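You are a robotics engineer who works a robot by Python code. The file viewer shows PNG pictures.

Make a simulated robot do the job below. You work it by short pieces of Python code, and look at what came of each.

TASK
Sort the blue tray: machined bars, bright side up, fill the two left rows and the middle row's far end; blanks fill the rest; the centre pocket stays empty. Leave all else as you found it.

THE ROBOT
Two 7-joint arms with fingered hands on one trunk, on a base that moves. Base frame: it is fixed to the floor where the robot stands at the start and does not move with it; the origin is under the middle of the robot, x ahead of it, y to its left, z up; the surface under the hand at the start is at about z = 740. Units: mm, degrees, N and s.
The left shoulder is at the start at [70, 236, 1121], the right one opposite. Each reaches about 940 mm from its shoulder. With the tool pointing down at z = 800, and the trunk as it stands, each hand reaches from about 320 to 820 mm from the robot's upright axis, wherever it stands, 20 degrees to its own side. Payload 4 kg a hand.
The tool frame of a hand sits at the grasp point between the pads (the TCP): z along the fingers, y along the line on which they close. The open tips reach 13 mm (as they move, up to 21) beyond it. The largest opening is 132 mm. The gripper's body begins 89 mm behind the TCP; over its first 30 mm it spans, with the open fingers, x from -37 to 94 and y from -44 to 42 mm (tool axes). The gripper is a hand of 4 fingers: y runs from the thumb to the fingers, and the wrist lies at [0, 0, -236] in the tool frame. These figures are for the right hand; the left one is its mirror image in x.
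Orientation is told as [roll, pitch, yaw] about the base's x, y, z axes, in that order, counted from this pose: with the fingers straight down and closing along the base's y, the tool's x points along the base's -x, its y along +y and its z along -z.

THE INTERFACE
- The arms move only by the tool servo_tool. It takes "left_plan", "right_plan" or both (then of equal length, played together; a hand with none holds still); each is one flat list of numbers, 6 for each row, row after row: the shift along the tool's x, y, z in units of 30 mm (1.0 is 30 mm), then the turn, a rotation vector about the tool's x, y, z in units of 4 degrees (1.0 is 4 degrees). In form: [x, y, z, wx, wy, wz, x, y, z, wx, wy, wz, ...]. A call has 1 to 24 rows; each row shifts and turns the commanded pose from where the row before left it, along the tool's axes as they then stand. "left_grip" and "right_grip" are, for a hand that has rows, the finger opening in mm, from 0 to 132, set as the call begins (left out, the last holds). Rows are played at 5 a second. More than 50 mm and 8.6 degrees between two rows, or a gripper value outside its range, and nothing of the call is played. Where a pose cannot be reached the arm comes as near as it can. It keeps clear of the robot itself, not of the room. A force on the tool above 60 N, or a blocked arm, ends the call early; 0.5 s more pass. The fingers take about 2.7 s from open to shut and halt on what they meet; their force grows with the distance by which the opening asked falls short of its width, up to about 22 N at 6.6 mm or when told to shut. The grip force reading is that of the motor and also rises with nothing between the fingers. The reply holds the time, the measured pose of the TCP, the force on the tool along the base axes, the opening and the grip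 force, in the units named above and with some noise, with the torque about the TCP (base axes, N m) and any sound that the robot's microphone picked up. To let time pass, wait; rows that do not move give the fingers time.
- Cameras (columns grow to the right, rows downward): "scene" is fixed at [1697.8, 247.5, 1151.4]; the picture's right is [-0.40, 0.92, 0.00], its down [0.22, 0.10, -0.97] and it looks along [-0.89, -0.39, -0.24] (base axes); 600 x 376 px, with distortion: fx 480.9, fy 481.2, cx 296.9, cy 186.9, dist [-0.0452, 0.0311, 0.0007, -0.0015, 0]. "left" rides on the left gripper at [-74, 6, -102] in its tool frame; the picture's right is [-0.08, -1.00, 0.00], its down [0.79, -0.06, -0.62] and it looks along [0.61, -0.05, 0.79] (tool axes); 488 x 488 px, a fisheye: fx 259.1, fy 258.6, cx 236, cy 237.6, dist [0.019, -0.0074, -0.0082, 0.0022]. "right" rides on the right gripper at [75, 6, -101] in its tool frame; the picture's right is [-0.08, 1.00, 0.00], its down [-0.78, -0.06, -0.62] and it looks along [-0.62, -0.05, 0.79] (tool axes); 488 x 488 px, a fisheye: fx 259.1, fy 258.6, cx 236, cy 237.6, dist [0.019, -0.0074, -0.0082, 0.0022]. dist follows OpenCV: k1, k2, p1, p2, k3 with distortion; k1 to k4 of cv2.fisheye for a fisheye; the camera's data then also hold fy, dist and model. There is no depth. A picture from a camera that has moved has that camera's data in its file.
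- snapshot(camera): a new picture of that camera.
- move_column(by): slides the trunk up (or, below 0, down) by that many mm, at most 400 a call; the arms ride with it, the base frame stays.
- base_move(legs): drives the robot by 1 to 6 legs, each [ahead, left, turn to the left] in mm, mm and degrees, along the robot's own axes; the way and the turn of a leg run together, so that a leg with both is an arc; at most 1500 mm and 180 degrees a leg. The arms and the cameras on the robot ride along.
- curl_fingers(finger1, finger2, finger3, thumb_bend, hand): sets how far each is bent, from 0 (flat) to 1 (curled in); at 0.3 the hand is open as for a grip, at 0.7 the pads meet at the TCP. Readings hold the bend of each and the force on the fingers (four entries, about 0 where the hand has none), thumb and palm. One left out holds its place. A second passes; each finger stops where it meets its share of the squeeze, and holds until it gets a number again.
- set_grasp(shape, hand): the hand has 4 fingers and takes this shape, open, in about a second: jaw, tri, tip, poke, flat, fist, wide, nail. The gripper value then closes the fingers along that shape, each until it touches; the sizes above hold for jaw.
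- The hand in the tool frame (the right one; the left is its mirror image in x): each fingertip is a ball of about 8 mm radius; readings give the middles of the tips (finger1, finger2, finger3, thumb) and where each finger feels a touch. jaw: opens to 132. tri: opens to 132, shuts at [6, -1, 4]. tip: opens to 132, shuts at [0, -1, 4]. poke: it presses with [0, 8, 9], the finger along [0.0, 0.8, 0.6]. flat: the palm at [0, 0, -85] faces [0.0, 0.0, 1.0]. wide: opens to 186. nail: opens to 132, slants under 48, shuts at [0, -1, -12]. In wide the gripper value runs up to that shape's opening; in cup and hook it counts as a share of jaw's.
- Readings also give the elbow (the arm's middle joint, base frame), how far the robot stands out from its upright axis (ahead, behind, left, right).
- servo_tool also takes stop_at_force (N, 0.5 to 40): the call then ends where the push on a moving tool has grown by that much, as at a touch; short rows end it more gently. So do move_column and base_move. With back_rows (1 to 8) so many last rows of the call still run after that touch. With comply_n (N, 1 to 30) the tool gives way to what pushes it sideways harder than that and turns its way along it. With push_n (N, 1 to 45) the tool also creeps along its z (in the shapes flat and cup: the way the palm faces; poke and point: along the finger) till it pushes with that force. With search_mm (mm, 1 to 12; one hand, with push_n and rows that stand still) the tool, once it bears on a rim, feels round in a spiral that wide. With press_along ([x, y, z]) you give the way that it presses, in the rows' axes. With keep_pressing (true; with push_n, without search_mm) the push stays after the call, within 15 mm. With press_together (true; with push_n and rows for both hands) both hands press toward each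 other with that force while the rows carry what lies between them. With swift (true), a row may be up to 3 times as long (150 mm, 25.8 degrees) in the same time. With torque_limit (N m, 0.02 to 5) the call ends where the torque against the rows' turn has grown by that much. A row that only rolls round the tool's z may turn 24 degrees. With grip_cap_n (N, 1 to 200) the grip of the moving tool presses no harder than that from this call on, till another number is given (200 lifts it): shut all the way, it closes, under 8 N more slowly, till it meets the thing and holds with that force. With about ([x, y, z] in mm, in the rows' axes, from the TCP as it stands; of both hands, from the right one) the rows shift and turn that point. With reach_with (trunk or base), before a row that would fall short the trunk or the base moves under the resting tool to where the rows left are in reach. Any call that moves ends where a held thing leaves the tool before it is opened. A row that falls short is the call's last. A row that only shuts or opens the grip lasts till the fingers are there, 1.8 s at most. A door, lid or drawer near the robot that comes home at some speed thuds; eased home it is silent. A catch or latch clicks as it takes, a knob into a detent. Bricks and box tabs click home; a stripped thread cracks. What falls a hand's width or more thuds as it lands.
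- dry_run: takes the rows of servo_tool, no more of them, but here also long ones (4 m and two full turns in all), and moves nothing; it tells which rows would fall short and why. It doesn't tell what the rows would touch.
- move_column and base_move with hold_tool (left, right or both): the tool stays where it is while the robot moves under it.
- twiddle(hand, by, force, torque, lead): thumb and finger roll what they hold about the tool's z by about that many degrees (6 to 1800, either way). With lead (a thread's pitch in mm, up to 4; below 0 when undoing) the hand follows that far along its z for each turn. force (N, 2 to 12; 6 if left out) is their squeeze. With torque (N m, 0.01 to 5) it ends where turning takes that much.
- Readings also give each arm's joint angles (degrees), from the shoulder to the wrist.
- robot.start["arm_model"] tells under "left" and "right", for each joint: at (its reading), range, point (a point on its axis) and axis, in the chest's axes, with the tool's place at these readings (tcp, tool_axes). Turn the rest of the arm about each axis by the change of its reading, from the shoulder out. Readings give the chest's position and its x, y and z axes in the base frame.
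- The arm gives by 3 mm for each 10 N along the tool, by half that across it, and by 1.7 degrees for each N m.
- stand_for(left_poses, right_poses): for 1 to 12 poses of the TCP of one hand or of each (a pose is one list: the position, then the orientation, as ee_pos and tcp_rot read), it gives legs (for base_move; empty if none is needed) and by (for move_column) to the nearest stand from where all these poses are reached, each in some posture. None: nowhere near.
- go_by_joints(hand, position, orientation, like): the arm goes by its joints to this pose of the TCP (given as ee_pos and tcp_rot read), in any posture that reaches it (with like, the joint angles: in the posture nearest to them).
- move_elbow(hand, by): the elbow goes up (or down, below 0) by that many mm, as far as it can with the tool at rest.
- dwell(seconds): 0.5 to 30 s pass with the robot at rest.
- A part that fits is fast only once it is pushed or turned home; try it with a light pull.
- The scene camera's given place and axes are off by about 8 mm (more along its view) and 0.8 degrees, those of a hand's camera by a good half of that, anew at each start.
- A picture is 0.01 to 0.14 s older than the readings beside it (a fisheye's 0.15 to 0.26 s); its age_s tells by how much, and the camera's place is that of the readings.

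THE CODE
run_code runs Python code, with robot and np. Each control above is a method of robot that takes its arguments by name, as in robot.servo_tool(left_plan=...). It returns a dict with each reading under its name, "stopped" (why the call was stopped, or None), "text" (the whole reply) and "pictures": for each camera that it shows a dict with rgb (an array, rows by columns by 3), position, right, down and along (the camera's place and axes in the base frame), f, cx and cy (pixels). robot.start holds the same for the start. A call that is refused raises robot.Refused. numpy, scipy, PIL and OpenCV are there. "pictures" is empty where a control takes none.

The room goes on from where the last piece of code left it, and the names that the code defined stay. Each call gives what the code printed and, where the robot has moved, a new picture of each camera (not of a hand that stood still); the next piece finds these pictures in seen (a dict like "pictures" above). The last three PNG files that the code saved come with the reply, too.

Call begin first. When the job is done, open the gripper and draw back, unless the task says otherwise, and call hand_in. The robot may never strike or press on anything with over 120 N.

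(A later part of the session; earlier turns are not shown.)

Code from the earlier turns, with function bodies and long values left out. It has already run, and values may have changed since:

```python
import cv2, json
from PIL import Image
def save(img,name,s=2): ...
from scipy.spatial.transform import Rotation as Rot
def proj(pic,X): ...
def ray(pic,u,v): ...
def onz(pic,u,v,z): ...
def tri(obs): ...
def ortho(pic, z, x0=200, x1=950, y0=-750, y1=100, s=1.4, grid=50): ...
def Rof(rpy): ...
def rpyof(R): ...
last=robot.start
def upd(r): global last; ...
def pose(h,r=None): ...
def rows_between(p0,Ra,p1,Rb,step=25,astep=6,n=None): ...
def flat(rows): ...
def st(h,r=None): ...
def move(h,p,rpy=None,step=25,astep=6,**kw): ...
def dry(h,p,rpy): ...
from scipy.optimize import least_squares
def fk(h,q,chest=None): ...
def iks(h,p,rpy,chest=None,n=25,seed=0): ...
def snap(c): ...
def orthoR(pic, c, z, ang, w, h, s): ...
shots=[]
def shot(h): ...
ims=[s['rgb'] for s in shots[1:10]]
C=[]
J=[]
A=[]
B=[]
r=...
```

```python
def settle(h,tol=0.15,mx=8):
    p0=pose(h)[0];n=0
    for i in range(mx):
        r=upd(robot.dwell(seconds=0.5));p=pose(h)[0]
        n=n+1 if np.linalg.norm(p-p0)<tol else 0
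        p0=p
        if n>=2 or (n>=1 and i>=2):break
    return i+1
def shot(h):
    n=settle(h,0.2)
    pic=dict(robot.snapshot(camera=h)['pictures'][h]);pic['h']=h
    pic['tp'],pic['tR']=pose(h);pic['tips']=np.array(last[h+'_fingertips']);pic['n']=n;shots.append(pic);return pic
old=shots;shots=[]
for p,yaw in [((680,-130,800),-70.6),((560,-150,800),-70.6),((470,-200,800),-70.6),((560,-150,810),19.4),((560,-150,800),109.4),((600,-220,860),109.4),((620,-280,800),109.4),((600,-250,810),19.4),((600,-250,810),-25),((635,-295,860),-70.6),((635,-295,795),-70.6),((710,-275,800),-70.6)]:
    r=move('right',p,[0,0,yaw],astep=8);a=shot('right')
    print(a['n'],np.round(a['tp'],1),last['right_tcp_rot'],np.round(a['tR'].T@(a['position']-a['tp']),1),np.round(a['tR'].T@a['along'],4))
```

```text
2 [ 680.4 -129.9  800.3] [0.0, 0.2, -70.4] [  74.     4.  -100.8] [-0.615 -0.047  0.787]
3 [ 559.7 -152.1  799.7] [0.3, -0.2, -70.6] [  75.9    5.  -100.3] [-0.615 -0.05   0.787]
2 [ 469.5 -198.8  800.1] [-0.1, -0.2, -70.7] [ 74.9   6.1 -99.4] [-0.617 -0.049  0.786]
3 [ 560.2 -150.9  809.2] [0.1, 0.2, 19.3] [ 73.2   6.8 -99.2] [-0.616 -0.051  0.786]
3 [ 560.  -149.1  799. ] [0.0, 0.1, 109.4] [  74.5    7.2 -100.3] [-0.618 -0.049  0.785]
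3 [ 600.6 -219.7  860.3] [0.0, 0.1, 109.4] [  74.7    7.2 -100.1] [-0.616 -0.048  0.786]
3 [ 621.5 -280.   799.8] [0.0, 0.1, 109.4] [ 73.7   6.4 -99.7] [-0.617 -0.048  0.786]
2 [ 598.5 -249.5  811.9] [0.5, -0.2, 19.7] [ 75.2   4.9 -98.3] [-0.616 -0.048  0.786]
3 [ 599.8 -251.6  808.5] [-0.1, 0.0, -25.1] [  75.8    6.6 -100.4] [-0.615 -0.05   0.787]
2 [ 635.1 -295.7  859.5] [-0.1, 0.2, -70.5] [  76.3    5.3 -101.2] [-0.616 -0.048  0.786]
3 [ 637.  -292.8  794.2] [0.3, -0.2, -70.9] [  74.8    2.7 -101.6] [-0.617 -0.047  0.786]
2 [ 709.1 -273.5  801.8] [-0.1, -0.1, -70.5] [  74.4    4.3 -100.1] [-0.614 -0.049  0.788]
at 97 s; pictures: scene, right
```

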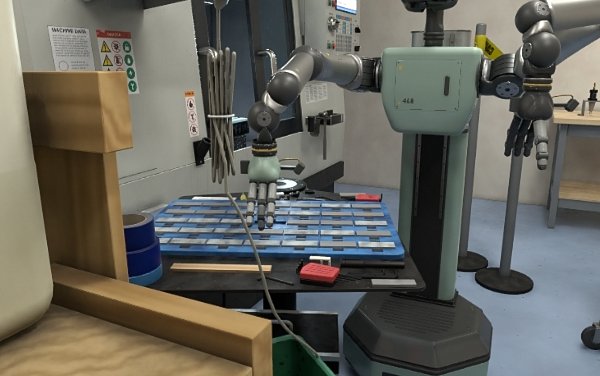

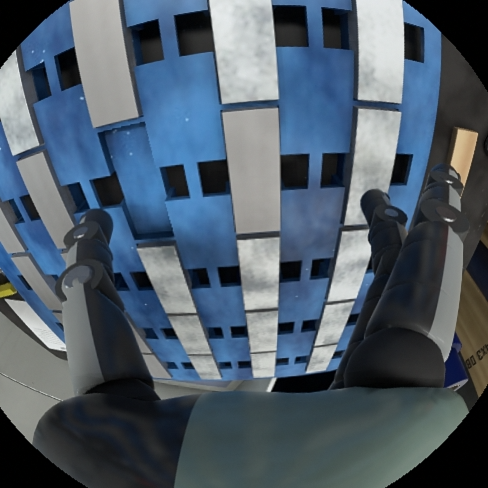

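```python
from scipy.ndimage import map_coordinates, gaussian_filter
# tray frame: a along rows (toward far end), b toward row A, z up (0 = tray top)
G=dict(pu=85.4,pv=74.2,no=32.7,nl=12.0)
T=dict(x=643.5,y=-287.4,z=760.,ang=-69.8)
def trayR(T): return Rot.from_euler('z',T['ang'],degrees=True).as_matrix()
def t2w(X,T=None):
    T=T or globals()['T'];return np.asarray(X,float)@trayR(T).T+[T['x'],T['y'],T['z']]
def w2t(X): return (np.asarray(X,float)-[T['x'],T['y'],T['z']])@trayR(T)
# samples: (i,j,side,kind,t)
SM=[]
for i in range(-3,4):
  for j in range(-2,3):
    for s in (-1,1):
      for t in (-0.6,-0.3,0,0.3,0.6): SM.append((i,j,s,0,t))
      for k in (-1,1):
        for t in (3,5.5,8): SM.append((i,j,s,k,t))
SM=np.array(SM,float)
def smp(G,S):
    i,j,s,k,t=S.T
    a=i*G['pu']+np.where(k==0,t*12,k*G['nl']);b=j*G['pv']+s*np.where(k==0,G['no'],G['no']-t)
    X=np.stack([a,b,0*a],1);N=np.stack([k,np.where(k==0,s,0),0*a],1)
    return X,N
def camT(pic):
    # camera pose in the tray frame from the reported data
    Rw=np.stack([pic['right'],pic['down'],pic['along']],1)
    return w2t(pic['position']),trayR(T).T@Rw
def pj(pic,c,R,X):
    q=dict(pic);q['position']=c;q['right'],q['down'],q['along']=R.T;return proj(q,X)
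def edges(pic,c,R,G,win=4,maxd=330):
    X,N=smp(G,SM);uv=pj(pic,c,R,X)
    Tn=np.stack([-N[:,1],N[:,0],N[:,2]],1)
    tt=pj(pic,c,R,X+Tn)-uv;nn=pj(pic,c,R,X+N)-uv
    n=np.stack([-tt[:,1],tt[:,0]],1);n/=np.linalg.norm(n,axis=1,keepdims=True)+1e-9
    sc=(n*nn).sum(1);n*=np.sign(sc)[:,None];sc=np.abs(sc)
    ok=(uv[:,0]>8)&(uv[:,0]<480)&(uv[:,1]>8)&(uv[:,1]<385)&(np.hypot(uv[:,0]-240,uv[:,1]-240)<275)&(sc>0.55)&(np.linalg.norm(X-c,axis=1)<maxd)
    img=pic['rgb'].astype(float);Bc=gaussian_filter(img[...,2],0.5);Rc=gaussian_filter(img[...,0],0.5)
    d=np.arange(-win-2,win+2.01,0.25);idx=np.where(ok)[0]
    pts=uv[idx,None,:]+d[None,:,None]*n[idx,None,:]
    pb=map_coordinates(Bc,[pts[...,1],pts[...,0]],order=1);pr=map_coordinates(Rc,[pts[...,1],pts[...,0]],order=1)
    out=[]
    for m,ii in enumerate(idx):
        g=np.zeros(len(d));g[2:-2]=pb[m,4:]-pb[m,:-4]
        g2=g.copy();g2[:8]=0;g2[-8:]=0;k=int(np.argmax(g2))
        if g2[k]<14 or k<=8 or k>=len(d)-9: continue
        hi,lo=pb[m,k+7],pb[m,k-7]
        if hi-pr[m,k+7]<35 or hi<80 or lo>0.7*hi or pr[m,k-7]>60: continue
        w=np.maximum(g[k-5:k+6]-0.4*g[k],0);e=(w*d[k-5:k+6]).sum()/w.sum()
        out.append((ii,*(uv[ii]+e*n[ii]),*n[ii]))
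    return np.array(out)
def eres(pic,c,R,G,E):
    X,_=smp(G,SM[E[:,0].astype(int)]);return ((pj(pic,c,R,X)-E[:,1:3])*E[:,3:5]).sum(1)
def pnp(pic,G,init=None,wins=(7,4,2.5,2)):
    c,R=init if init is not None else camT(pic)
    for w in wins:
        E=edges(pic,c,R,G,w)
        f=lambda x:eres(pic,c+x[:3],R@Rot.from_rotvec(x[3:]/100).as_matrix(),G,E)
        s=least_squares(f,np.zeros(6),loss='soft_l1',f_scale=0.3)
        c=c+s.x[:3];R=R@Rot.from_rotvec(s.x[3:]/100).as_matrix()
    pic['c'],pic['R'],pic['E']=c,R,E;pic['rms']=1.48*np.median(np.abs(s.fun))
    return c,R
for pic in shots:
    c0,R0_=camT(pic);c,R=pnp(pic,G)
    print(len(pic['E']),round(pic['rms'],2),c,c-c0,np.degrees(Rot.from_matrix(R0_.T@R).as_rotvec()))
def showE(pic,name,s=2.5):
    im=cv2.resize(pic['rgb'],None,fx=s,fy=s,interpolation=cv2.INTER_CUBIC)
    X,_=smp(G,SM[pic['E'][:,0].astype(int)])
    for u,v in pj(pic,pic['c'],pic['R'],X): cv2.circle(im,(int(round((u+.5)*s-.5)),int(round((v+.5)*s-.5))),1,(255,0,0),-1)
    Image.fromarray(im).save(name)
showE(shots[10],'e.png')
```

```text
226 0.39 [-207.733   90.765  141.067] [ 0.906 -3.048 -0.333] [0.057 0.373 0.588]
240 0.39 [-230.787  -28.587  139.755] [ 1.298 -2.203 -0.045] [-0.065  0.272  0.477]
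189 0.4 [-217.336 -126.426  139.618] [ 1.026 -1.225  0.418] [-0.031  0.249  0.518]
305 0.41 [-170.692  -98.375  149.996] [-6.014  5.448  1.296] [0.22  0.348 0.521]
Traceback (most recent call last):
  File "code16", line 63, in <module>
    c0,R0_=camT(pic);c,R=pnp(pic,G)
                         ~~~^^^^^^^
  File "code16", line 58, in pnp
    s=least_squares(f,np.zeros(6),loss='soft_l1',f_scale=0.3)
  File "code16", line 57, in <lambda>
    f=lambda x:eres(pic,c+x[:3],R@Rot.from_rotvec(x[3:]/100).as_matrix(),G,E)
               ~~~~^^^^^^^^^^^^^^^^^^^^^^^^^^^^^^^^^^^^^^^^^^^^^^^^^^^^^^^^^^
  File "code16", line 52, in eres
    X,_=smp(G,SM[E[:,0].astype(int)]);return ((pj(pic,c,R,X)-E[:,1:3])*E[:,3:5]).sum(1)
                 ~^^^^^
IndexError: too many indices for array: array is 1-dimensional, but 2 were indexed
at 97 s; pictures: none, as the robot has not moved
```

```python
def coarse(pic,c,R,G,rng=15,st_=2.5):
    best=(-1,c)
    for da in np.arange(-rng,rng+.1,st_):
        for db in np.arange(-rng,rng+.1,st_):
            n=len(edges(pic,c+[da,db,0],R,G,3))
            if n>best[0]:best=(n,c+[da,db,0])
    return best[1]
for pic in shots:
    c0,R0_=camT(pic);Ri=R0_@Rot.from_rotvec(np.radians([0,.3,.5])).as_matrix()
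    c,R=pnp(pic,G,(coarse(pic,c0,Ri,G),Ri),wins=(4,3,2))
    print(len(pic['E']),round(pic['rms'],2),c,c-c0,np.degrees(Rot.from_matrix(R0_.T@R).as_rotvec()))
# refine grid shape with pu held
def refineG(pics):
    def f(x):
        g=dict(G,pv=x[0],no=x[1],nl=x[2]);o=[]
        for k,p in enumerate(pics):
            y=x[3+6*k:9+6*k];o.append(eres(p,p['c']+y[:3],p['R']@Rot.from_rotvec(y[3:]/100).as_matrix(),g,p['E']))
        return np.concatenate(o)
    s=least_squares(f,np.r_[G['pv'],G['no'],G['nl'],np.zeros(6*len(pics))],loss='soft_l1',f_scale=0.3)
    G.update(pv=s.x[0],no=s.x[1],nl=s.x[2]);print(G,1.48*np.median(np.abs(s.fun)))
    for p in pics:pnp(p,G,(p['c'],p['R']),wins=(2.5,2))
refineG(shots);refineG(shots)
print([round(p['rms'],2) for p in shots])
def showE(pic,name,s=2.5):
    im=cv2.resize(pic['rgb'],None,fx=s,fy=s,interpolation=cv2.INTER_CUBIC)
    X,_=smp(G,SM[pic['E'][:,0].astype(int)])
    for u,v in pj(pic,pic['c'],pic['R'],X): cv2.circle(im,(int(round((u+.5)*s-.5)),int(round((v+.5)*s-.5))),1,(255,0,0),-1)
    Image.fromarray(im).save(name)
showE(shots[10],'e.png')
```

```text
226 0.39 [-207.734   90.766  141.065] [ 0.905 -3.047 -0.335] [0.056 0.372 0.588]
240 0.39 [-230.787  -28.588  139.755] [ 1.298 -2.204 -0.045] [-0.065  0.272  0.477]
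189 0.41 [-217.334 -126.429  139.622] [ 1.028 -1.228  0.422] [-0.03   0.25   0.517]
305 0.41 [-170.692  -98.375  149.997] [-6.014  5.447  1.297] [0.22  0.348 0.521]
232 0.5 [-98.904 -38.564 140.081] [-14.499   0.281   0.681] [0.067 0.352 0.502]
352 0.33 [-18.839 -25.959 200.123] [-14.934  -0.864  -0.377] [-0.     0.275  0.545]
252 0.4 [ 43.744 -27.552 140.101] [-15.17   -2.04    0.501] [0.044 0.23  0.576]
326 0.41 [-63.657 -98.549 151.424] [-7.881  6.13   1.424] [0.308 0.208 0.475]
293 0.45 [-108.404  -73.544  149.626] [-1.052  3.634  0.726] [0.129 0.358 0.57 ]
341 0.34 [-71.345  -6.875 200.668] [-0.374 -2.513 -0.332] [0.027 0.353 0.606]
278 0.4 [-72.274  -6.656 136.04 ] [-0.038 -2.333  0.44 ] [0.023 0.269 0.549]
265 0.43 [-65.219  68.375 142.197] [-0.294 -3.355  0.397] [-0.117  0.319  0.526]
{'pu': 85.4, 'pv': np.float64(74.53040194578729), 'no': np.float64(33.09216412399271), 'nl': np.float64(11.733090666116844)} 0.16567485609557525
{'pu': 85.4, 'pv': np.float64(74.53417316391024), 'no': np.float64(33.09373642170669), 'nl': np.float64(11.734724144983483)} 0.16982089078354876
[np.float64(0.17), np.float64(0.15), np.float64(0.2), np.float64(0.16), np.float64(0.16), np.float64(0.16), np.float64(0.18), np.float64(0.17), np.float64(0.17), np.float64(0.16), np.float64(0.18), np.float64(0.18)]
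at 97 s; pictures: e.png
```

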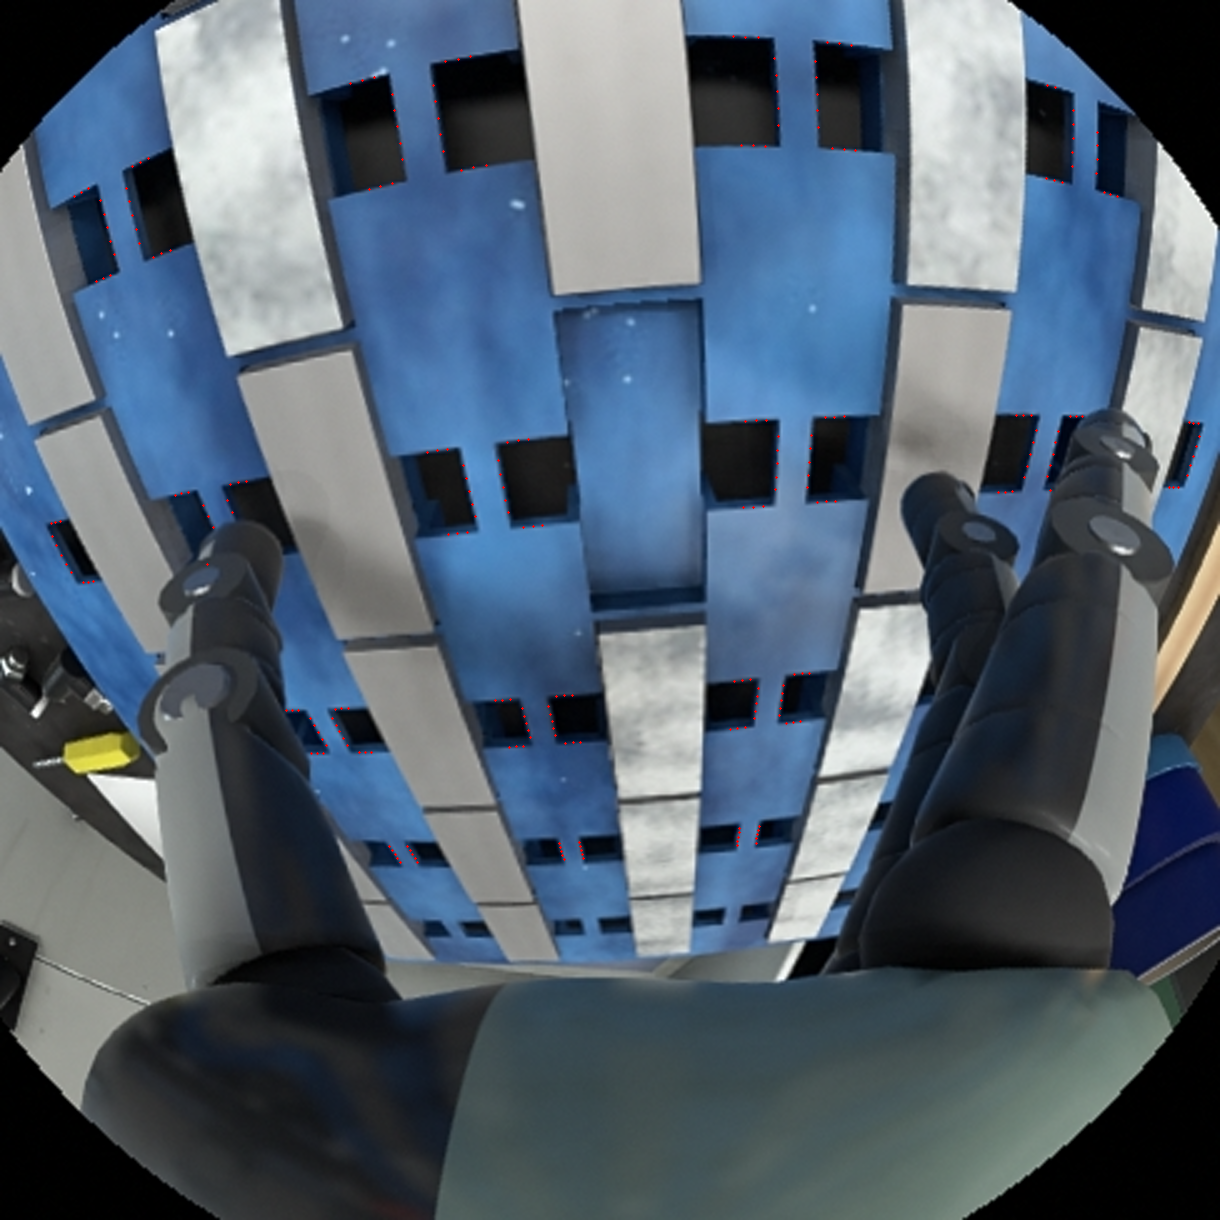

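```python
def handeye(pics,mode,fixT=False):
    def f(x):
        Tt=dict(x=x[0],y=x[1],z=x[2],ang=x[3]);sc=x[4]
        if fixT: Tt=T;sc=1
        Rt=trayR(Tt);o=[]
        for p in pics:
            cw=t2w(p['c']*sc,Tt);Rw=Rt@p['R']
            if mode=='tcp': P0,Q=p['tp'],p['tR'];Rn=RN[p['h']]
            else: P0,Q=p['position'],np.stack([p['right'],p['down'],p['along']],1);Rn=np.eye(3)
            o.append(np.r_[P0+Q@x[5:8]-cw,3*np.degrees(Rot.from_matrix((Q@Rn@Rot.from_rotvec(np.radians(x[8:11])).as_matrix()).T@Rw).as_rotvec())])
        return np.concatenate(o)
    s=least_squares(f,np.r_[T['x'],T['y'],T['z'],T['ang'],1,np.zeros(6)])
    return s.x,s.fun.reshape(-1,6)
def orth(M):
    u,_,v=np.linalg.svd(M);return u@v
RN={'right':orth(np.array([[-0.08,1,0],[-.78,-.06,-.62],[-.62,-.05,.79]]).T),'left':orth(np.array([[-0.08,-1,0],[.79,-.06,-.62],[.61,-.05,.79]]).T)}
for mode in('tcp','cam'):
    x,res=handeye(shots,mode);print(mode,x);print(res.round(2));print(res.std(0))
```

```text
tcp [ 649.682 -294.117  814.68   -69.478    1.01    67.414    5.04  -157.262    0.269    0.55     0.212]
[[ 0.27  0.12  0.1   0.2   0.33  0.05]
 [ 0.5  -0.42  0.33  0.03 -0.2   0.26]
 [-0.42  0.91  0.68 -0.14 -0.11 -0.01]
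 [-0.13 -0.71  0.54 -0.22 -0.08 -0.32]
 [-0.41 -0.01 -0.33 -0.15  0.08 -0.1 ]
 [-0.03  0.52 -0.04 -0.02  0.03 -0.12]
 [-0.03  0.14  0.4  -0.09  0.03 -0.12]
 [ 0.05 -0.03  1.28  0.13 -0.28  0.19]
 [-0.42 -0.58 -0.25  0.04 -0.12  0.44]
 [-0.22 -1.39 -1.32  0.15  0.15 -0.27]
 [ 0.9   0.99 -1.35 -0.12  0.13 -0.13]
 [-0.04  0.47 -0.03  0.18  0.04  0.11]]
[0.379 0.665 0.732 0.137 0.159 0.212]
cam [ 648.194 -293.871  692.474  -69.722    1.006    0.032  -34.796   56.252    0.12     0.351    0.477]
[[-0.54  0.07  0.75 -0.    0.12  0.19]
 [ 0.39  0.49  0.47 -0.22  0.06 -0.15]
 [-0.06  0.25 -0.13  0.01 -0.07 -0.09]
 [ 0.84  0.47 -0.37 -0.07  0.27 -0.06]
 [-1.1  -0.55 -0.22  0.19  0.08 -0.15]
 [-0.14 -0.47  0.11  0.03 -0.16  0.01]
 [ 0.62  0.23 -0.1   0.06 -0.15  0.14]
 [ 0.8  -0.28 -0.53  0.16 -0.32 -0.21]
 [-0.41  0.14  0.01 -0.07  0.15  0.2 ]
 [-0.4   0.09  0.    0.19  0.12  0.2 ]
 [ 0.05 -0.29  0.08 -0.05 -0.18 -0.  ]
 [-0.06 -0.15 -0.08 -0.23  0.09 -0.08]]
[0.559 0.332 0.329 0.135 0.165 0.142]
at 97 s; pictures: none, as the robot has not moved
```

```python
def Rtool(yaw,rx=0,ry=0):
    return Rof([0,0,yaw])@Rot.from_rotvec(np.radians([rx,ry,0])).as_matrix()
def locate(pic,full=False):
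    h=pic['h']
    if h in HE:
        cw=pic['tp']+pic['tR']@HE[h][0];Rw=pic['tR']@HE[h][1]
        c,R=w2t(cw),trayR(T).T@Rw
    else: c,R=camT(pic)
    if full: c=coarse(pic,c,R,G)
    return pnp(pic,G,(c,R),wins=(4,3,2))
HE={}
new=[]
for rx,ry in [(0,25),(0,-20),(22,0),(-22,0),(0,35)]:
    rpy=rpyof(Rtool(-70.6,rx,ry));print(dry('right',[580,-230,850],rpy).split('\n')[0])
    r=move('right',[580,-230,850],rpy);a=shot('right');c0,_=camT(a);c,R=locate(a,True);print(len(a['E']),a['rms'],c-c0)
for mode in('tcp','cam'):
    x,res=handeye(shots,mode);print(mode,x);print(res.round(2));print(res.std(0))
```

```text
every row is in reach
414 0.1272303352673191 [-0.146 -2.862 -2.837]
every row is in reach
261 0.13815257893059651 [-0.614 -2.968  2.877]
every row is in reach
284 0.1571858894038985 [ 0.682 -2.476  0.317]
every row is in reach
329 0.1610851163718467 [ 1.089 -1.148  1.18 ]
every row is in reach
363 0.1395237566166984 [-0.705 -2.121 -3.859]
tcp [ 649.34  -294.104  759.267  -69.607    1.009   67.336    5.244 -101.953    0.287    0.476    0.304]
[[ 0.26  0.49  0.31  0.14  0.31  0.09]
 [ 0.84 -0.6   0.55 -0.03 -0.22  0.29]
 [-0.41  0.37  0.9  -0.19 -0.13  0.02]
 [-0.41 -0.73  0.76 -0.28 -0.1  -0.29]
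 [-0.49 -0.21 -0.11 -0.2   0.07 -0.06]
 [ 0.08  0.36  0.22 -0.07  0.01 -0.08]
 [ 0.23 -0.02  0.62 -0.14  0.01 -0.09]
 [ 0.26  0.45  1.51  0.07 -0.3   0.22]
 [-0.22 -0.71 -0.02 -0.01 -0.13  0.47]
 [ 0.01 -1.28 -1.05  0.1   0.13 -0.24]
 [ 1.63  0.86 -1.14 -0.17  0.11 -0.1 ]
 [ 0.3   0.49  0.19  0.12  0.02  0.14]
 [-0.33  1.07 -0.33  0.14 -0.22 -0.1 ]
 [ 0.74  0.1  -0.6  -0.11  0.49 -0.11]
 [-0.58 -0.02 -0.3   0.22  0.09  0.19]
 [-0.69  0.2  -0.49  0.2   0.15  0.11]
 [-1.22 -0.83 -1.03  0.19 -0.31 -0.44]]
[0.651 0.626 0.721 0.157 0.207 0.219]
cam [ 648.145 -293.948  758.645  -69.786    1.006    0.162    6.104    4.164    0.117    0.3      0.526]
[[-0.5  -0.19  0.73  0.    0.15  0.2 ]
 [ 0.05  0.4   0.45 -0.21  0.09 -0.14]
 [ 0.12  0.4  -0.15  0.01 -0.04 -0.09]
 [ 0.92  0.61 -0.4  -0.07  0.3  -0.05]
 [-1.27 -0.69 -0.25  0.2   0.11 -0.15]
 [-0.28 -0.4   0.05  0.04 -0.13  0.02]
 [ 0.52  0.31 -0.12  0.06 -0.12  0.15]
 [ 0.81 -0.89 -0.56  0.16 -0.29 -0.21]
 [-0.21  0.34 -0.01 -0.07  0.18  0.2 ]
 [ 0.05  0.03 -0.05  0.2   0.15  0.2 ]
 [-0.24 -0.09  0.06 -0.04 -0.14  0.  ]
 [ 0.14 -0.02 -0.11 -0.23  0.12 -0.07]
 [ 0.46  0.27  0.18  0.06  0.08 -0.02]
 [ 0.89 -0.49  0.4  -0.24 -0.37  0.12]
 [ 0.08  0.14  0.47  0.22  0.   -0.15]
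 [-1.22  0.12 -0.72 -0.11 -0.02  0.12]
 [-0.31  0.15  0.03  0.   -0.09 -0.13]]
[0.617 0.403 0.364 0.143 0.17  0.135]
at 114 s; pictures: scene, right
```

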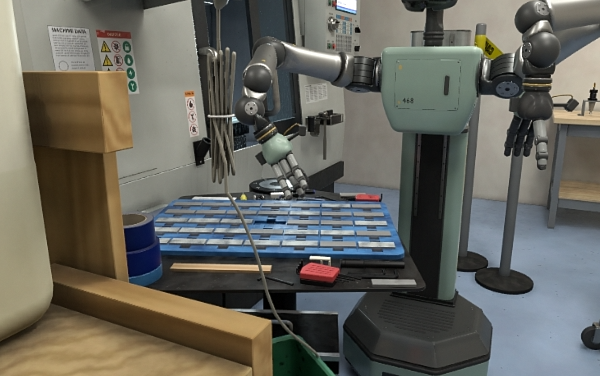

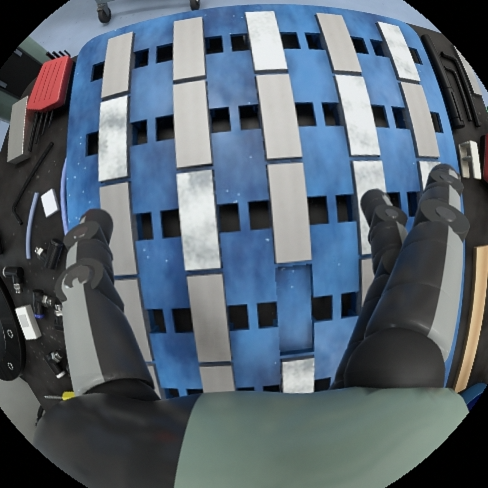

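```python
k=86/85.4
for kk in G:G[kk]=float(G[kk]*k)
for p in shots:pnp(p,G,(p['c']*k,p['R']),wins=(2,))
x,res=handeye(shots,'tcp');print(x)
T.update(x=649.0,y=-294.0,z=759.0,ang=-69.7)
x,res=handeye(shots,'tcp',True);print(x,res.std(0))
HE['right']=(x[5:8].copy(),RN['right']@Rot.from_rotvec(np.radians(x[8:11])).as_matrix())
def pk(n): return np.array([(int(n[1])-4)*G['pu'],(2-'ABCDE'.index(n[0]))*G['pv'],0.])
def orthoT(pic,c,z,w=110,h=110,s=8):
    # tray-frame view: up = +a, left = +b
    jj,ii=np.meshgrid(np.arange(int(w*s)),np.arange(int(h*s)))
    X=np.stack([c[0]+h/2-ii/s,c[1]+w/2-jj/s,np.full(ii.shape,float(z))],-1)
    uv=pj(pic,pic['c'],pic['R'],X).astype(np.float32)
    return cv2.remap(pic['rgb'],uv[...,0],uv[...,1],cv2.INTER_CUBIC)
# bar edges
def rectpts(x):
    a0,b0,th,L,W,z=x;o=[];n=[]
    for s in(-1,1):
        for t in np.linspace(-.42,.42,12):o.append((t*L,s*W/2));n.append((0,s))
        for t in np.linspace(-.35,.35,6):o.append((s*L/2,t*W));n.append((s,0))
    c,s=np.cos(np.radians(th)),np.sin(np.radians(th));M=np.array([[c,-s],[s,c]])
    o=np.array(o)@M.T+[a0,b0];n=np.array(n)@M.T
    return np.c_[o,np.full(len(o),z)],np.c_[n,np.zeros(len(n))]
def baredges(pic,X,N,win=4,c=None,R=None,Tn=None):
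    c=pic['c'] if c is None else c;R=pic['R'] if R is None else R
    uv=pj(pic,c,R,X);Tn=np.stack([-N[:,1],N[:,0],N[:,2]],1) if Tn is None else Tn
    tt=pj(pic,c,R,X+Tn)-uv;nn=pj(pic,c,R,X+N)-uv
    n=np.stack([-tt[:,1],tt[:,0]],1);n/=np.linalg.norm(n,axis=1,keepdims=True)+1e-9
    sc=(n*nn).sum(1);n*=np.sign(sc)[:,None];sc=np.abs(sc)
    Rc=gaussian_filter(pic['rgb'][...,0].astype(float),0.5);d=np.arange(-win-2,win+2.01,0.25);out=[]
    for ii in range(len(X)):
        if not(8<uv[ii,0]<480 and 8<uv[ii,1]<385 and np.hypot(*(uv[ii]-240))<275 and sc[ii]>0.7):continue
        pts=uv[ii]+d[:,None]*n[ii];pr=map_coordinates(Rc,[pts[:,1],pts[:,0]],order=1)
        g=np.zeros(len(d));g[2:-2]=pr[:-4]-pr[4:];g2=g.copy();g2[:8]=0;g2[-8:]=0;k=int(np.argmax(g2))
        if g2[k]<18 or k<=8 or k>=len(d)-9 or pr[k-7]<95:continue
        w=np.maximum(g[k-5:k+6]-0.4*g[k],0);e=(w*d[k-5:k+6]).sum()/w.sum()
        out.append((ii,*(uv[ii]+e*n[ii]),*n[ii]))
    return np.array(out).reshape(-1,5)
def fitbar(name,pics,x0=(0,0,0,80,30,5),free=(0,1,2,3,4,5)):
    x=np.array(x0,float);x[:2]+=pk(name)[:2];free=list(free)
    for w in(4,2.5,2):
        Es=[baredges(p,*rectpts(x),w) for p in pics]
        def f(y):
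            z=x.copy();z[free]=y;X,_=rectpts(z)
            return np.concatenate([((pj(p,p['c'],p['R'],X[E[:,0].astype(int)])-E[:,1:3])*E[:,3:5]).sum(1) for p,E in zip(pics,Es) if len(E)])
        s=least_squares(f,x[free],loss='soft_l1',f_scale=0.3);x[free]=s.x
    x[:2]-=pk(name)[:2]
    return x,len(s.fun),round(1.48*np.median(np.abs(s.fun)),2)
for n in ['A2','B1','B4','C1','D3','E2','C3','C2','B2','B3','D2','D4','E3']: print(n,*fitbar(n,shots))
Image.fromarray(np.hstack([orthoT(shots[10],pk('C4'),0,90,110,8),orthoT(shots[6],pk('C4'),0,90,110,8)])).save('o.png')
```

```text
[ 649.341 -294.103  759.266  -69.607    1.002   67.335    5.245 -101.951    0.287    0.476    0.304]
[ 649.    -528.619 1135.671 1007.007  -99.417   67.204    5.284 -101.317    0.287    0.423    0.377] [0.723 0.646 0.683 0.167 0.182 0.214]
A2 [-0.326  0.098  0.266 80.87  29.872  4.457] 144 0.15
B1 [ 0.538  0.099  0.175 78.89  29.873  4.34 ] 133 0.12
B4 [-0.341  0.002  0.071 80.98  29.852  4.477] 330 0.13
C1 [-0.479 -0.226  0.311 81.041 29.931  4.425] 208 0.17
D3 [-0.329 -0.279  0.053 80.857 29.897  4.516] 530 0.15
E2 [-0.038 -0.211 -0.185 80.866 30.014  4.565] 254 0.13
C3 [-0.036  0.008 -0.159 80.838 29.82   4.451] 505 0.15
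C2 [ 0.233  0.316  0.066 80.856 29.813  4.482] 420 0.16
B2 [-0.054 -0.196 -0.16  80.808 29.983  4.45 ] 334 0.14
B3 [ 0.247  0.362  0.321 80.855 29.914  4.474] 424 0.14
D2 [-0.36   0.03   0.286 80.833 29.792  4.519] 408 0.15
D4 [-0.314  0.255 -0.182 81.002 29.996  4.484] 438 0.16
E3 [ 0.276  0.361  0.391 80.954 30.123  4.541] 352 0.15
at 114 s; pictures: o.png
```

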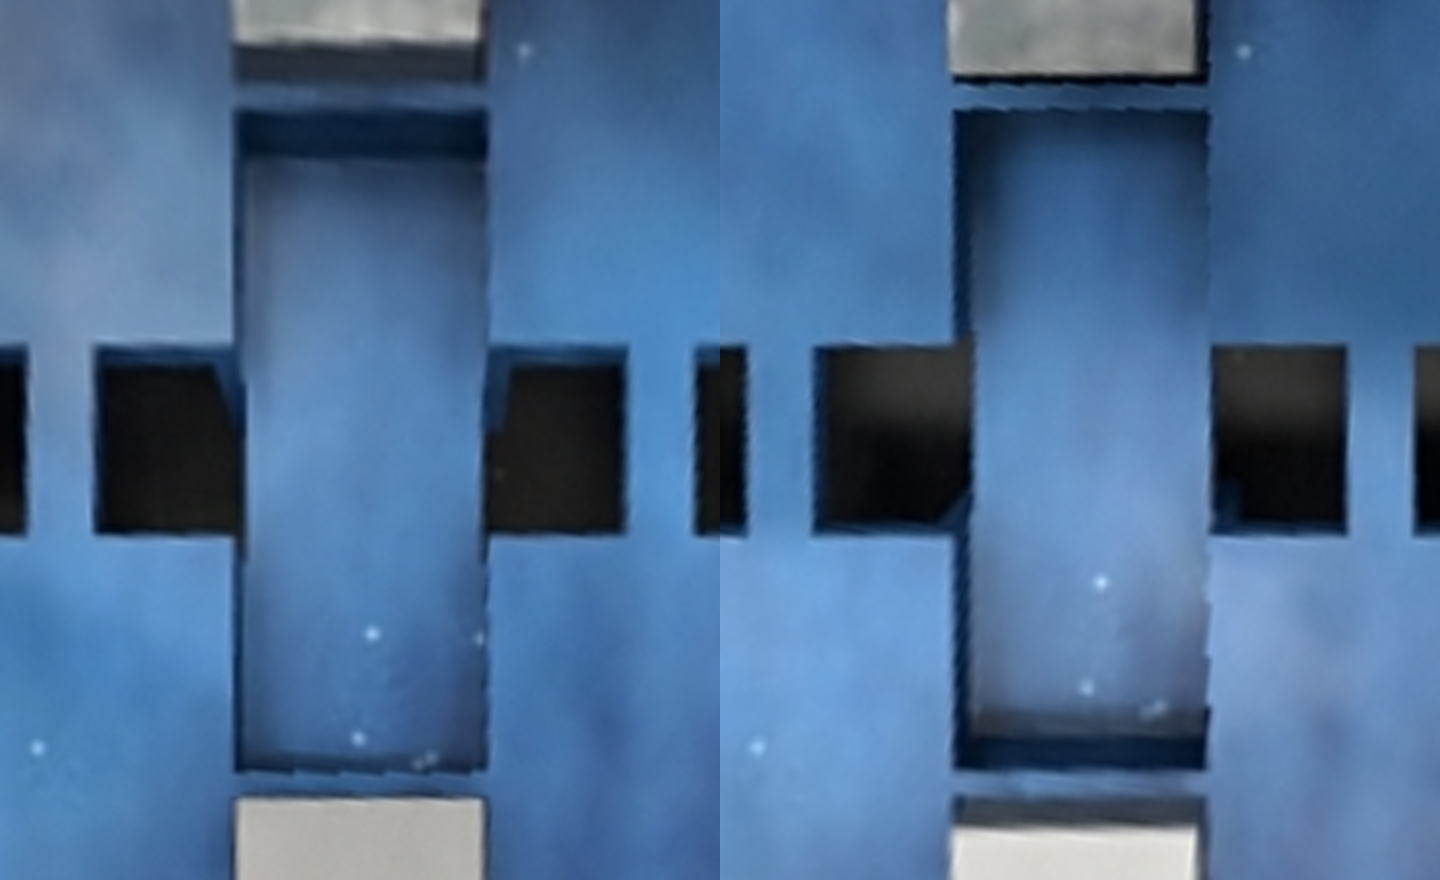

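```python
YAW=T['ang']
r=move('right',t2w(pk('D3')+[0,0,60]),[0,0,YAW])
for w in (60,40,32,26):
    r=upd(robot.servo_tool(right_plan=[0]*6*5,right_grip=w));upd(robot.dwell(seconds=1))
    print(w,last['right_gripper_width'],last['right_fingertips'],last['right_bend'])
r=upd(robot.servo_tool(right_plan=[0]*6*5,right_grip=32))
a=shot('right');locate(a);print(last['right_gripper_width'],last['right_fingertips'],a['rms'])
def tool_in_tray(pic):
    t,Rc=HE[pic['h']];Rt=pic['R']@Rc.T;return pic['c']-Rt@t,Rt
print(tool_in_tray(a),w2t(a['tp']))
def drawtips(pic,s=2.5,rad=8):
    im=cv2.resize(pic['rgb'],None,fx=s,fy=s,interpolation=cv2.INTER_CUBIC);t,Rc=HE[pic['h']]
    for tp in pic['tips']:
        d=tp-t;d/=np.linalg.norm(d);e1=np.cross(d,[0,1,0]);e1/=np.linalg.norm(e1);e2=np.cross(d,e1)
        th=np.linspace(0,2*np.pi,30)[:,None]
        for u,v in pj(pic,t,Rc,tp+rad*(np.cos(th)*e1+np.sin(th)*e2)): cv2.circle(im,(int(round((u+.5)*s-.5)),int(round((v+.5)*s-.5))),1,(255,0,0),-1)
    return im
im=drawtips(a,5);Image.fromarray(im[700:1600,700:1700]).save('r.png')
S2=snap('scene');u,v=proj(S2,a['tp']).astype(int);save(S2['rgb'][v-70:v+40,u-70:u+70],'s.png',7)
```

```text
60 60.3 [[22.8, 102.0, -12.4], [-0.1, 38.3, 5.3], [-22.9, 102.3, -12.1], [0.2, -39.5, 4.4]] [0.01, 0.52, 0.01, 0.51]
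40 39.4 [[23.1, 100.8, -10.8], [0.7, 28.0, 5.4], [-22.9, 100.6, -10.0], [1.3, -28.9, 4.1]] [0.02, 0.58, 0.02, 0.58]
32 32.3 [[23.3, 96.4, -5.9], [0.0, 24.4, 4.6], [-22.5, 102.0, -12.4], [0.3, -25.8, 3.2]] [0.07, 0.61, 0.01, 0.6]
26 25.1 [[22.6, 100.4, -10.0], [-0.8, 21.6, 5.0], [-23.2, 103.2, -11.9], [0.6, -23.6, 3.7]] [0.03, 0.62, 0.01, 0.63]
33.1 [[22.6, 100.4, -10.0], [-0.3, 23.1, 4.3], [-23.2, 103.2, -11.9], [0.2, -26.8, 2.7]] 0.18205063286070203
(array([-86.491, -73.805,  61.593]), array([[-1.   , -0.001,  0.003],
       [-0.001,  1.   ,  0.004],
       [-0.003,  0.004, -1.   ]])) [-85.298 -73.79   61.2  ]
at 129 s; pictures: scene, right, r.png, s.png
```

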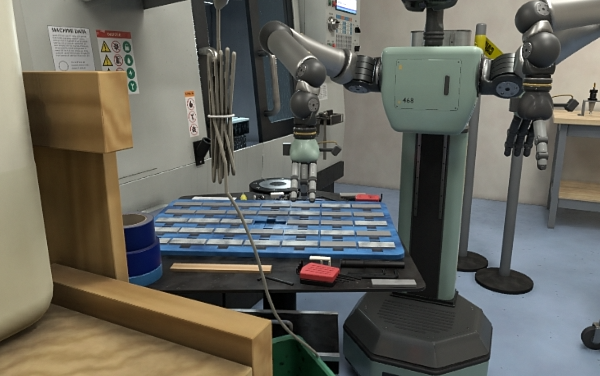

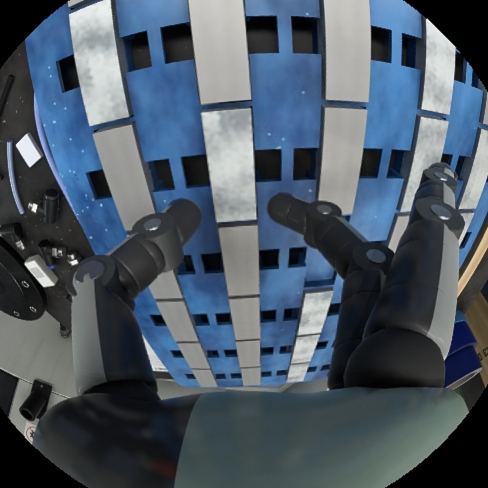

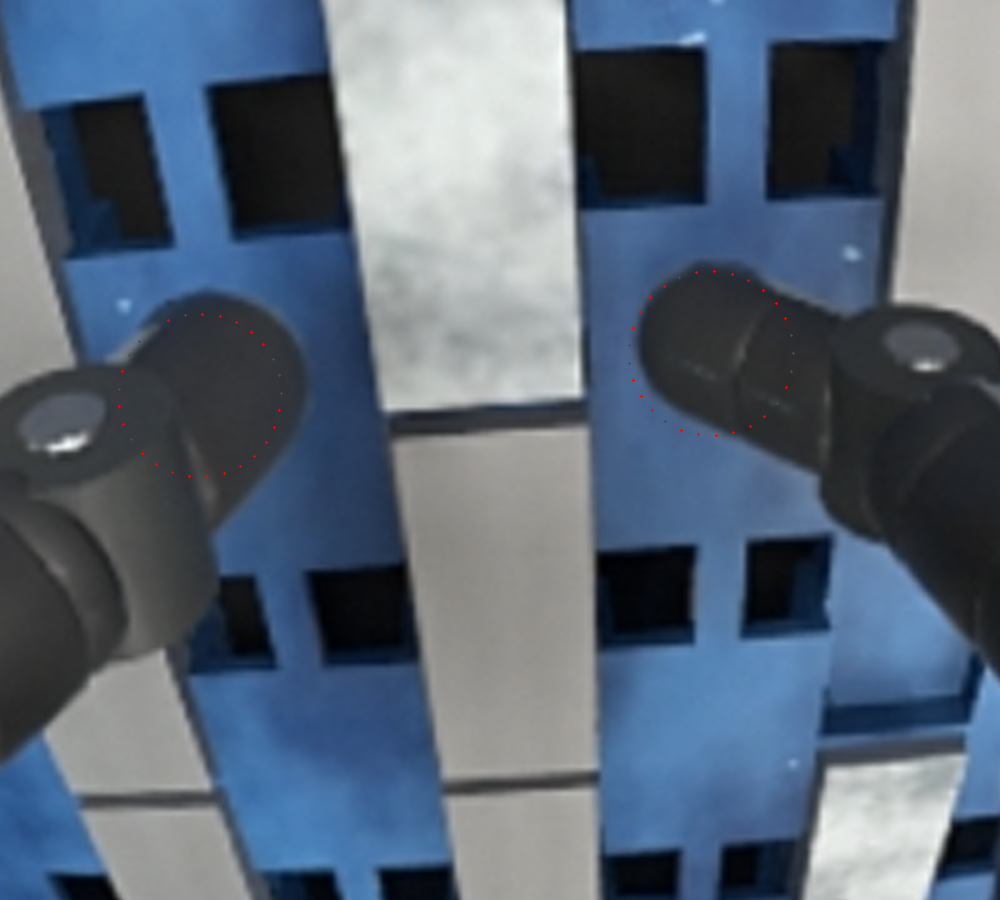

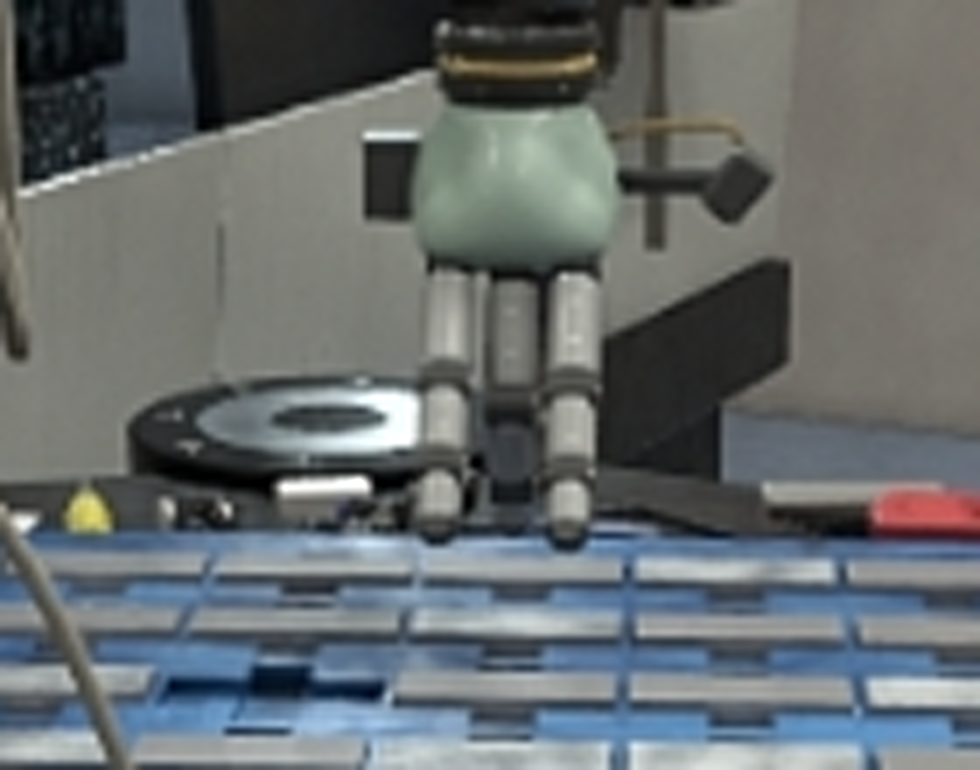

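```python
def toolpt(pic,u,v,axis,val):
    t,Rc=HE[pic['h']];q=dict(pic);q['position']=t;q['right'],q['down'],q['along']=Rc.T
    w=ray(q,u,v);return t+w*(val-t[axis])/w[axis]
print('thumb joint',toolpt(a,(700+62)/5,(700+422)/5,0,11),'prox',toolpt(a,88,271,0,12))
print('finger joint',toolpt(a,(700+922)/5,(700+348)/5,0,9.5),'prox',toolpt(a,375,256,0,10))
print('thumb inner',toolpt(a,(700+307)/5,(700+372)/5,0,0),'finger inner',toolpt(a,(700+637)/5,(700+345)/5,0,0))
a_tip=a
r=upd(robot.set_grasp(shape='nail',hand='right'))
for w in (48,40,34):
    r=upd(robot.servo_tool(right_plan=[0]*6*10,right_grip=w));upd(robot.dwell(seconds=1))
    print(w,last['right_gripper_width'],last['right_fingertips'],last['right_bend'])
a=shot('right');locate(a);a_nail=a
im=drawtips(a,5);Image.fromarray(im[700:1600,700:1700]).save('r.png')
```

```text
thumb joint [ 11.    -32.893 -16.648] prox [ 12.    -51.134 -43.948]
finger joint [  9.5    38.627 -12.395] prox [ 10.     48.241 -43.264]
thumb inner [  0.    -16.155   5.218] finger inner [ 0.    16.239  5.786]
48 48.7 [[22.8, 102.5, -11.8], [-0.3, 31.8, -10.7], [-23.4, 102.9, -12.7], [0.3, -33.2, -13.1]] [0.01, 0.59, 0.01, 0.42]
40 39.9 [[23.2, 101.7, -10.5], [0.1, 28.3, -10.6], [-23.3, 101.5, -10.9], [0.1, -30.0, -12.0]] [0.02, 0.62, 0.01, 0.44]
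34 34.1 [[23.2, 98.6, -8.8], [-0.3, 25.3, -11.5], [-23.2, 98.5, -8.9], [0.7, -27.0, -13.0]] [0.04, 0.64, 0.04, 0.47]
at 144 s; pictures: scene, r.png
```

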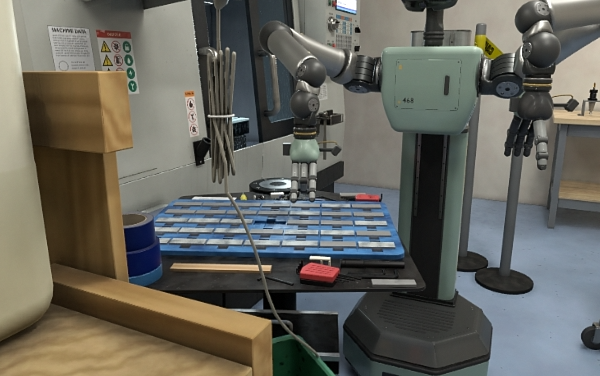

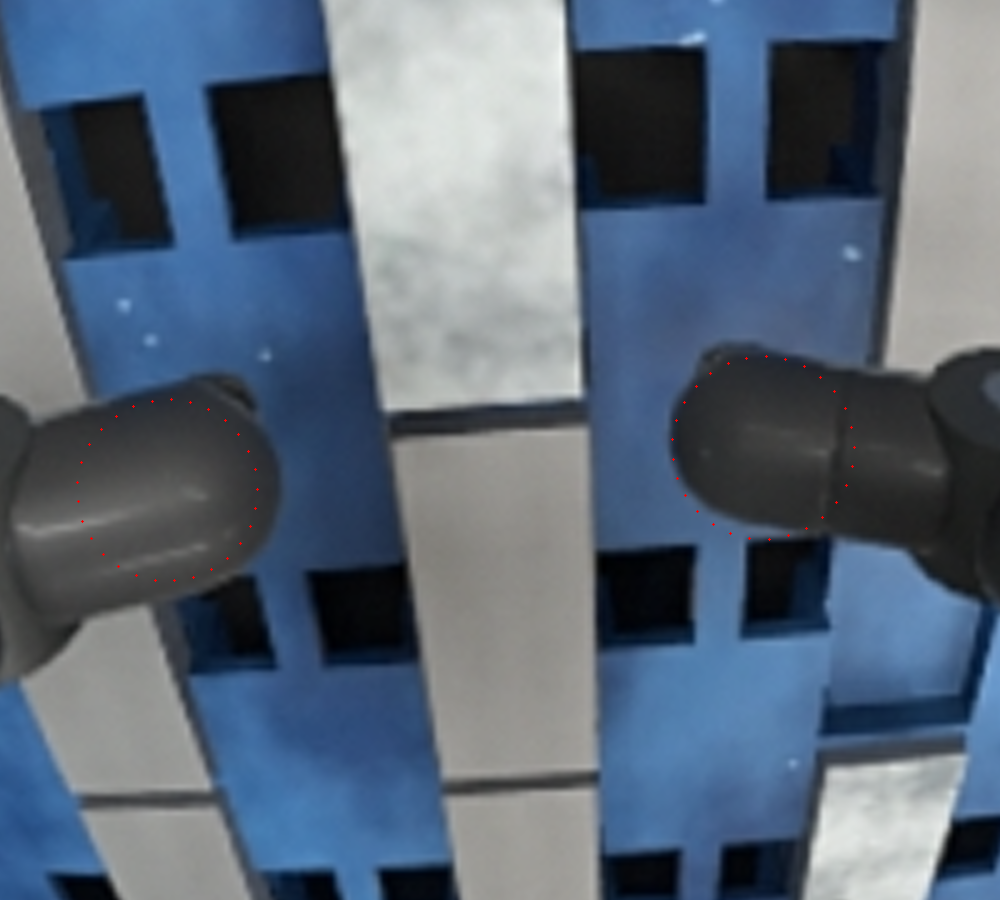

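```python
upd(robot.set_grasp(shape='tip',hand='right'))
r=move('right',[520,-420,880],[0,0,YAW])
upd(robot.set_grasp(shape='tip',hand='left'))
YL=YAW+180
nl=len(shots)
for p,yaw,rx,ry in [((560,-20,870),YL,0,0),((570,-60,810),YL,0,0),((560,-100,820),60,0,0),((560,-100,820),20,0,0),((540,-110,810),YAW,0,0),((540,-110,850),20,0,0),((540,-90,850),YL,0,-22),((540,-90,850),YL,0,18),((540,-90,850),YL,18,0),((540,-90,850),YL,-18,0),((625,-30,810),YL,0,0)]:
    rpy=rpyof(Rtool(yaw,rx,ry));d=dry('left',p,rpy).split('\n')[0]
    if 'every row' not in d: print(p,yaw,rx,ry,d);continue
    r=move('left',p,rpy,astep=8);a=shot('left');c0,_=camT(a);c,R=locate(a,True);print(p,yaw,len(a['E']),round(a['rms'],2),c-c0,last['left_joint angles'])
x,res=handeye(shots[nl:],'tcp',True);print(x[5:]);print(res.round(2))
x2,res=handeye(shots[nl:],'tcp');print(x2);print(res.round(2))
showE(a,'e.png')
```

```text
(560, -20, 870) 110.3 198 0.52 [ 1.284 -0.368 -7.826] [114.7, 1.0, -117.3, 80.1, -67.8, 28.5, 8.9]
(570, -60, 810) 110.3 215 0.34 [ 3.163  0.191 -7.3  ] [107.7, -6.8, -119.8, 70.1, -65.0, 26.8, 8.7]
(560, -100, 820) 60 250 0.35 [ 2.57  -3.102 -5.9  ] [110.9, -14.0, -124.5, 67.1, -60.0, 33.5, -35.9]
(560, -100, 820) 20 234 0.31 [-0.472 -3.64  -6.777] [110.7, -13.5, -124.2, 67.7, -59.9, 33.0, -75.8]
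(540, -110, 810) -69.7 193 0.36 [-3.249 -0.533 -6.562] [114.7, -15.2, -128.9, 73.8, -50.4, 34.6, -156.5]
(540, -110, 850) 20 281 0.42 [-0.65  -4.167 -8.168] [109.8, -11.8, -113.2, 68.6, -71.3, 27.5, -79.1]
(540, -90, 850) 110.3 0 -22 left hand would fall short: row 6, 7, 8, 9, 10, 11, 12 (row 6: the arm would meet the robot's body; short by 1.0 mm and 4.0 degrees; no clear posture reaches the last pose from here; it does with the base 0.0 mm ahead and -100.0 to the left; it does with the tool turned by [-7.0, -13.0, -4.0] degrees about the base axes; with reach_with the robot looks for a place from which the rows are in reach)
(540, -90, 850) 110.3 255 0.34 [ 4.309  0.52  -5.626] [96.9, 11.5, -93.6, 91.4, -69.6, 2.8, 11.6]
(540, -90, 850) 110.3 243 0.45 [ 1.816  1.508 -5.59 ] [112.7, -10.6, -112.0, 84.5, -73.4, 8.0, 24.2]
(540, -90, 850) 110.3 269 0.42 [ 2.104 -1.938 -6.908] [106.7, -12.2, -120.8, 54.4, -71.8, 51.0, -2.9]
(625, -30, 810) 110.3 192 0.32 [ 3.467  0.465 -6.469] [105.3, -8.2, -124.6, 57.1, -65.6, 32.1, -1.8]
[-71.136   4.801 -94.836  -0.245  -0.114   0.135]
[[-0.38  0.06 -0.68 -0.49  0.13 -0.23]
 [-0.75  0.97  0.66  0.55  0.25  0.14]
 [ 0.32 -1.    1.5  -0.31 -0.29 -0.07]
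 [-0.3  -0.34 -0.13 -0.09 -0.05  0.3 ]
 [ 0.05 -1.25 -0.06  0.11 -0.07  0.32]
 [ 0.09 -1.15 -0.26 -0.01 -0.37  0.04]
 [ 0.64 -0.9   0.18 -0.21  0.15  0.21]
 [ 0.35 -0.51 -1.02 -0.04  0.21 -0.32]
 [-1.12  0.05  0.53  0.33 -0.31 -0.28]
 [-0.74 -0.15 -0.04  0.16  0.36 -0.1 ]]
[ 648.742 -293.62   761.615  -69.57     0.996  -70.386    5.222  -96.771   -0.245   -0.032    0.036]
[[ 0.07  0.35 -0.61 -0.49  0.13 -0.24]
 [-0.35  1.1   0.53  0.55  0.24  0.13]
 [ 0.21 -0.74  1.4  -0.31 -0.3  -0.08]
 [-0.47  0.31 -0.23 -0.09 -0.06  0.29]
 [ 0.42 -0.14 -0.2   0.12 -0.08  0.3 ]
 [-0.19 -0.5  -0.25 -0.01 -0.37  0.02]
 [ 0.65 -0.09  0.23 -0.21  0.22  0.28]
 [-0.1  -0.59 -1.26  0.08  0.2  -0.31]
 [-0.19  0.32  0.57  0.21 -0.34 -0.28]
 [-0.07 -0.02 -0.18  0.16  0.36 -0.11]]
at 183 s; pictures: scene, right, left, e.png
```

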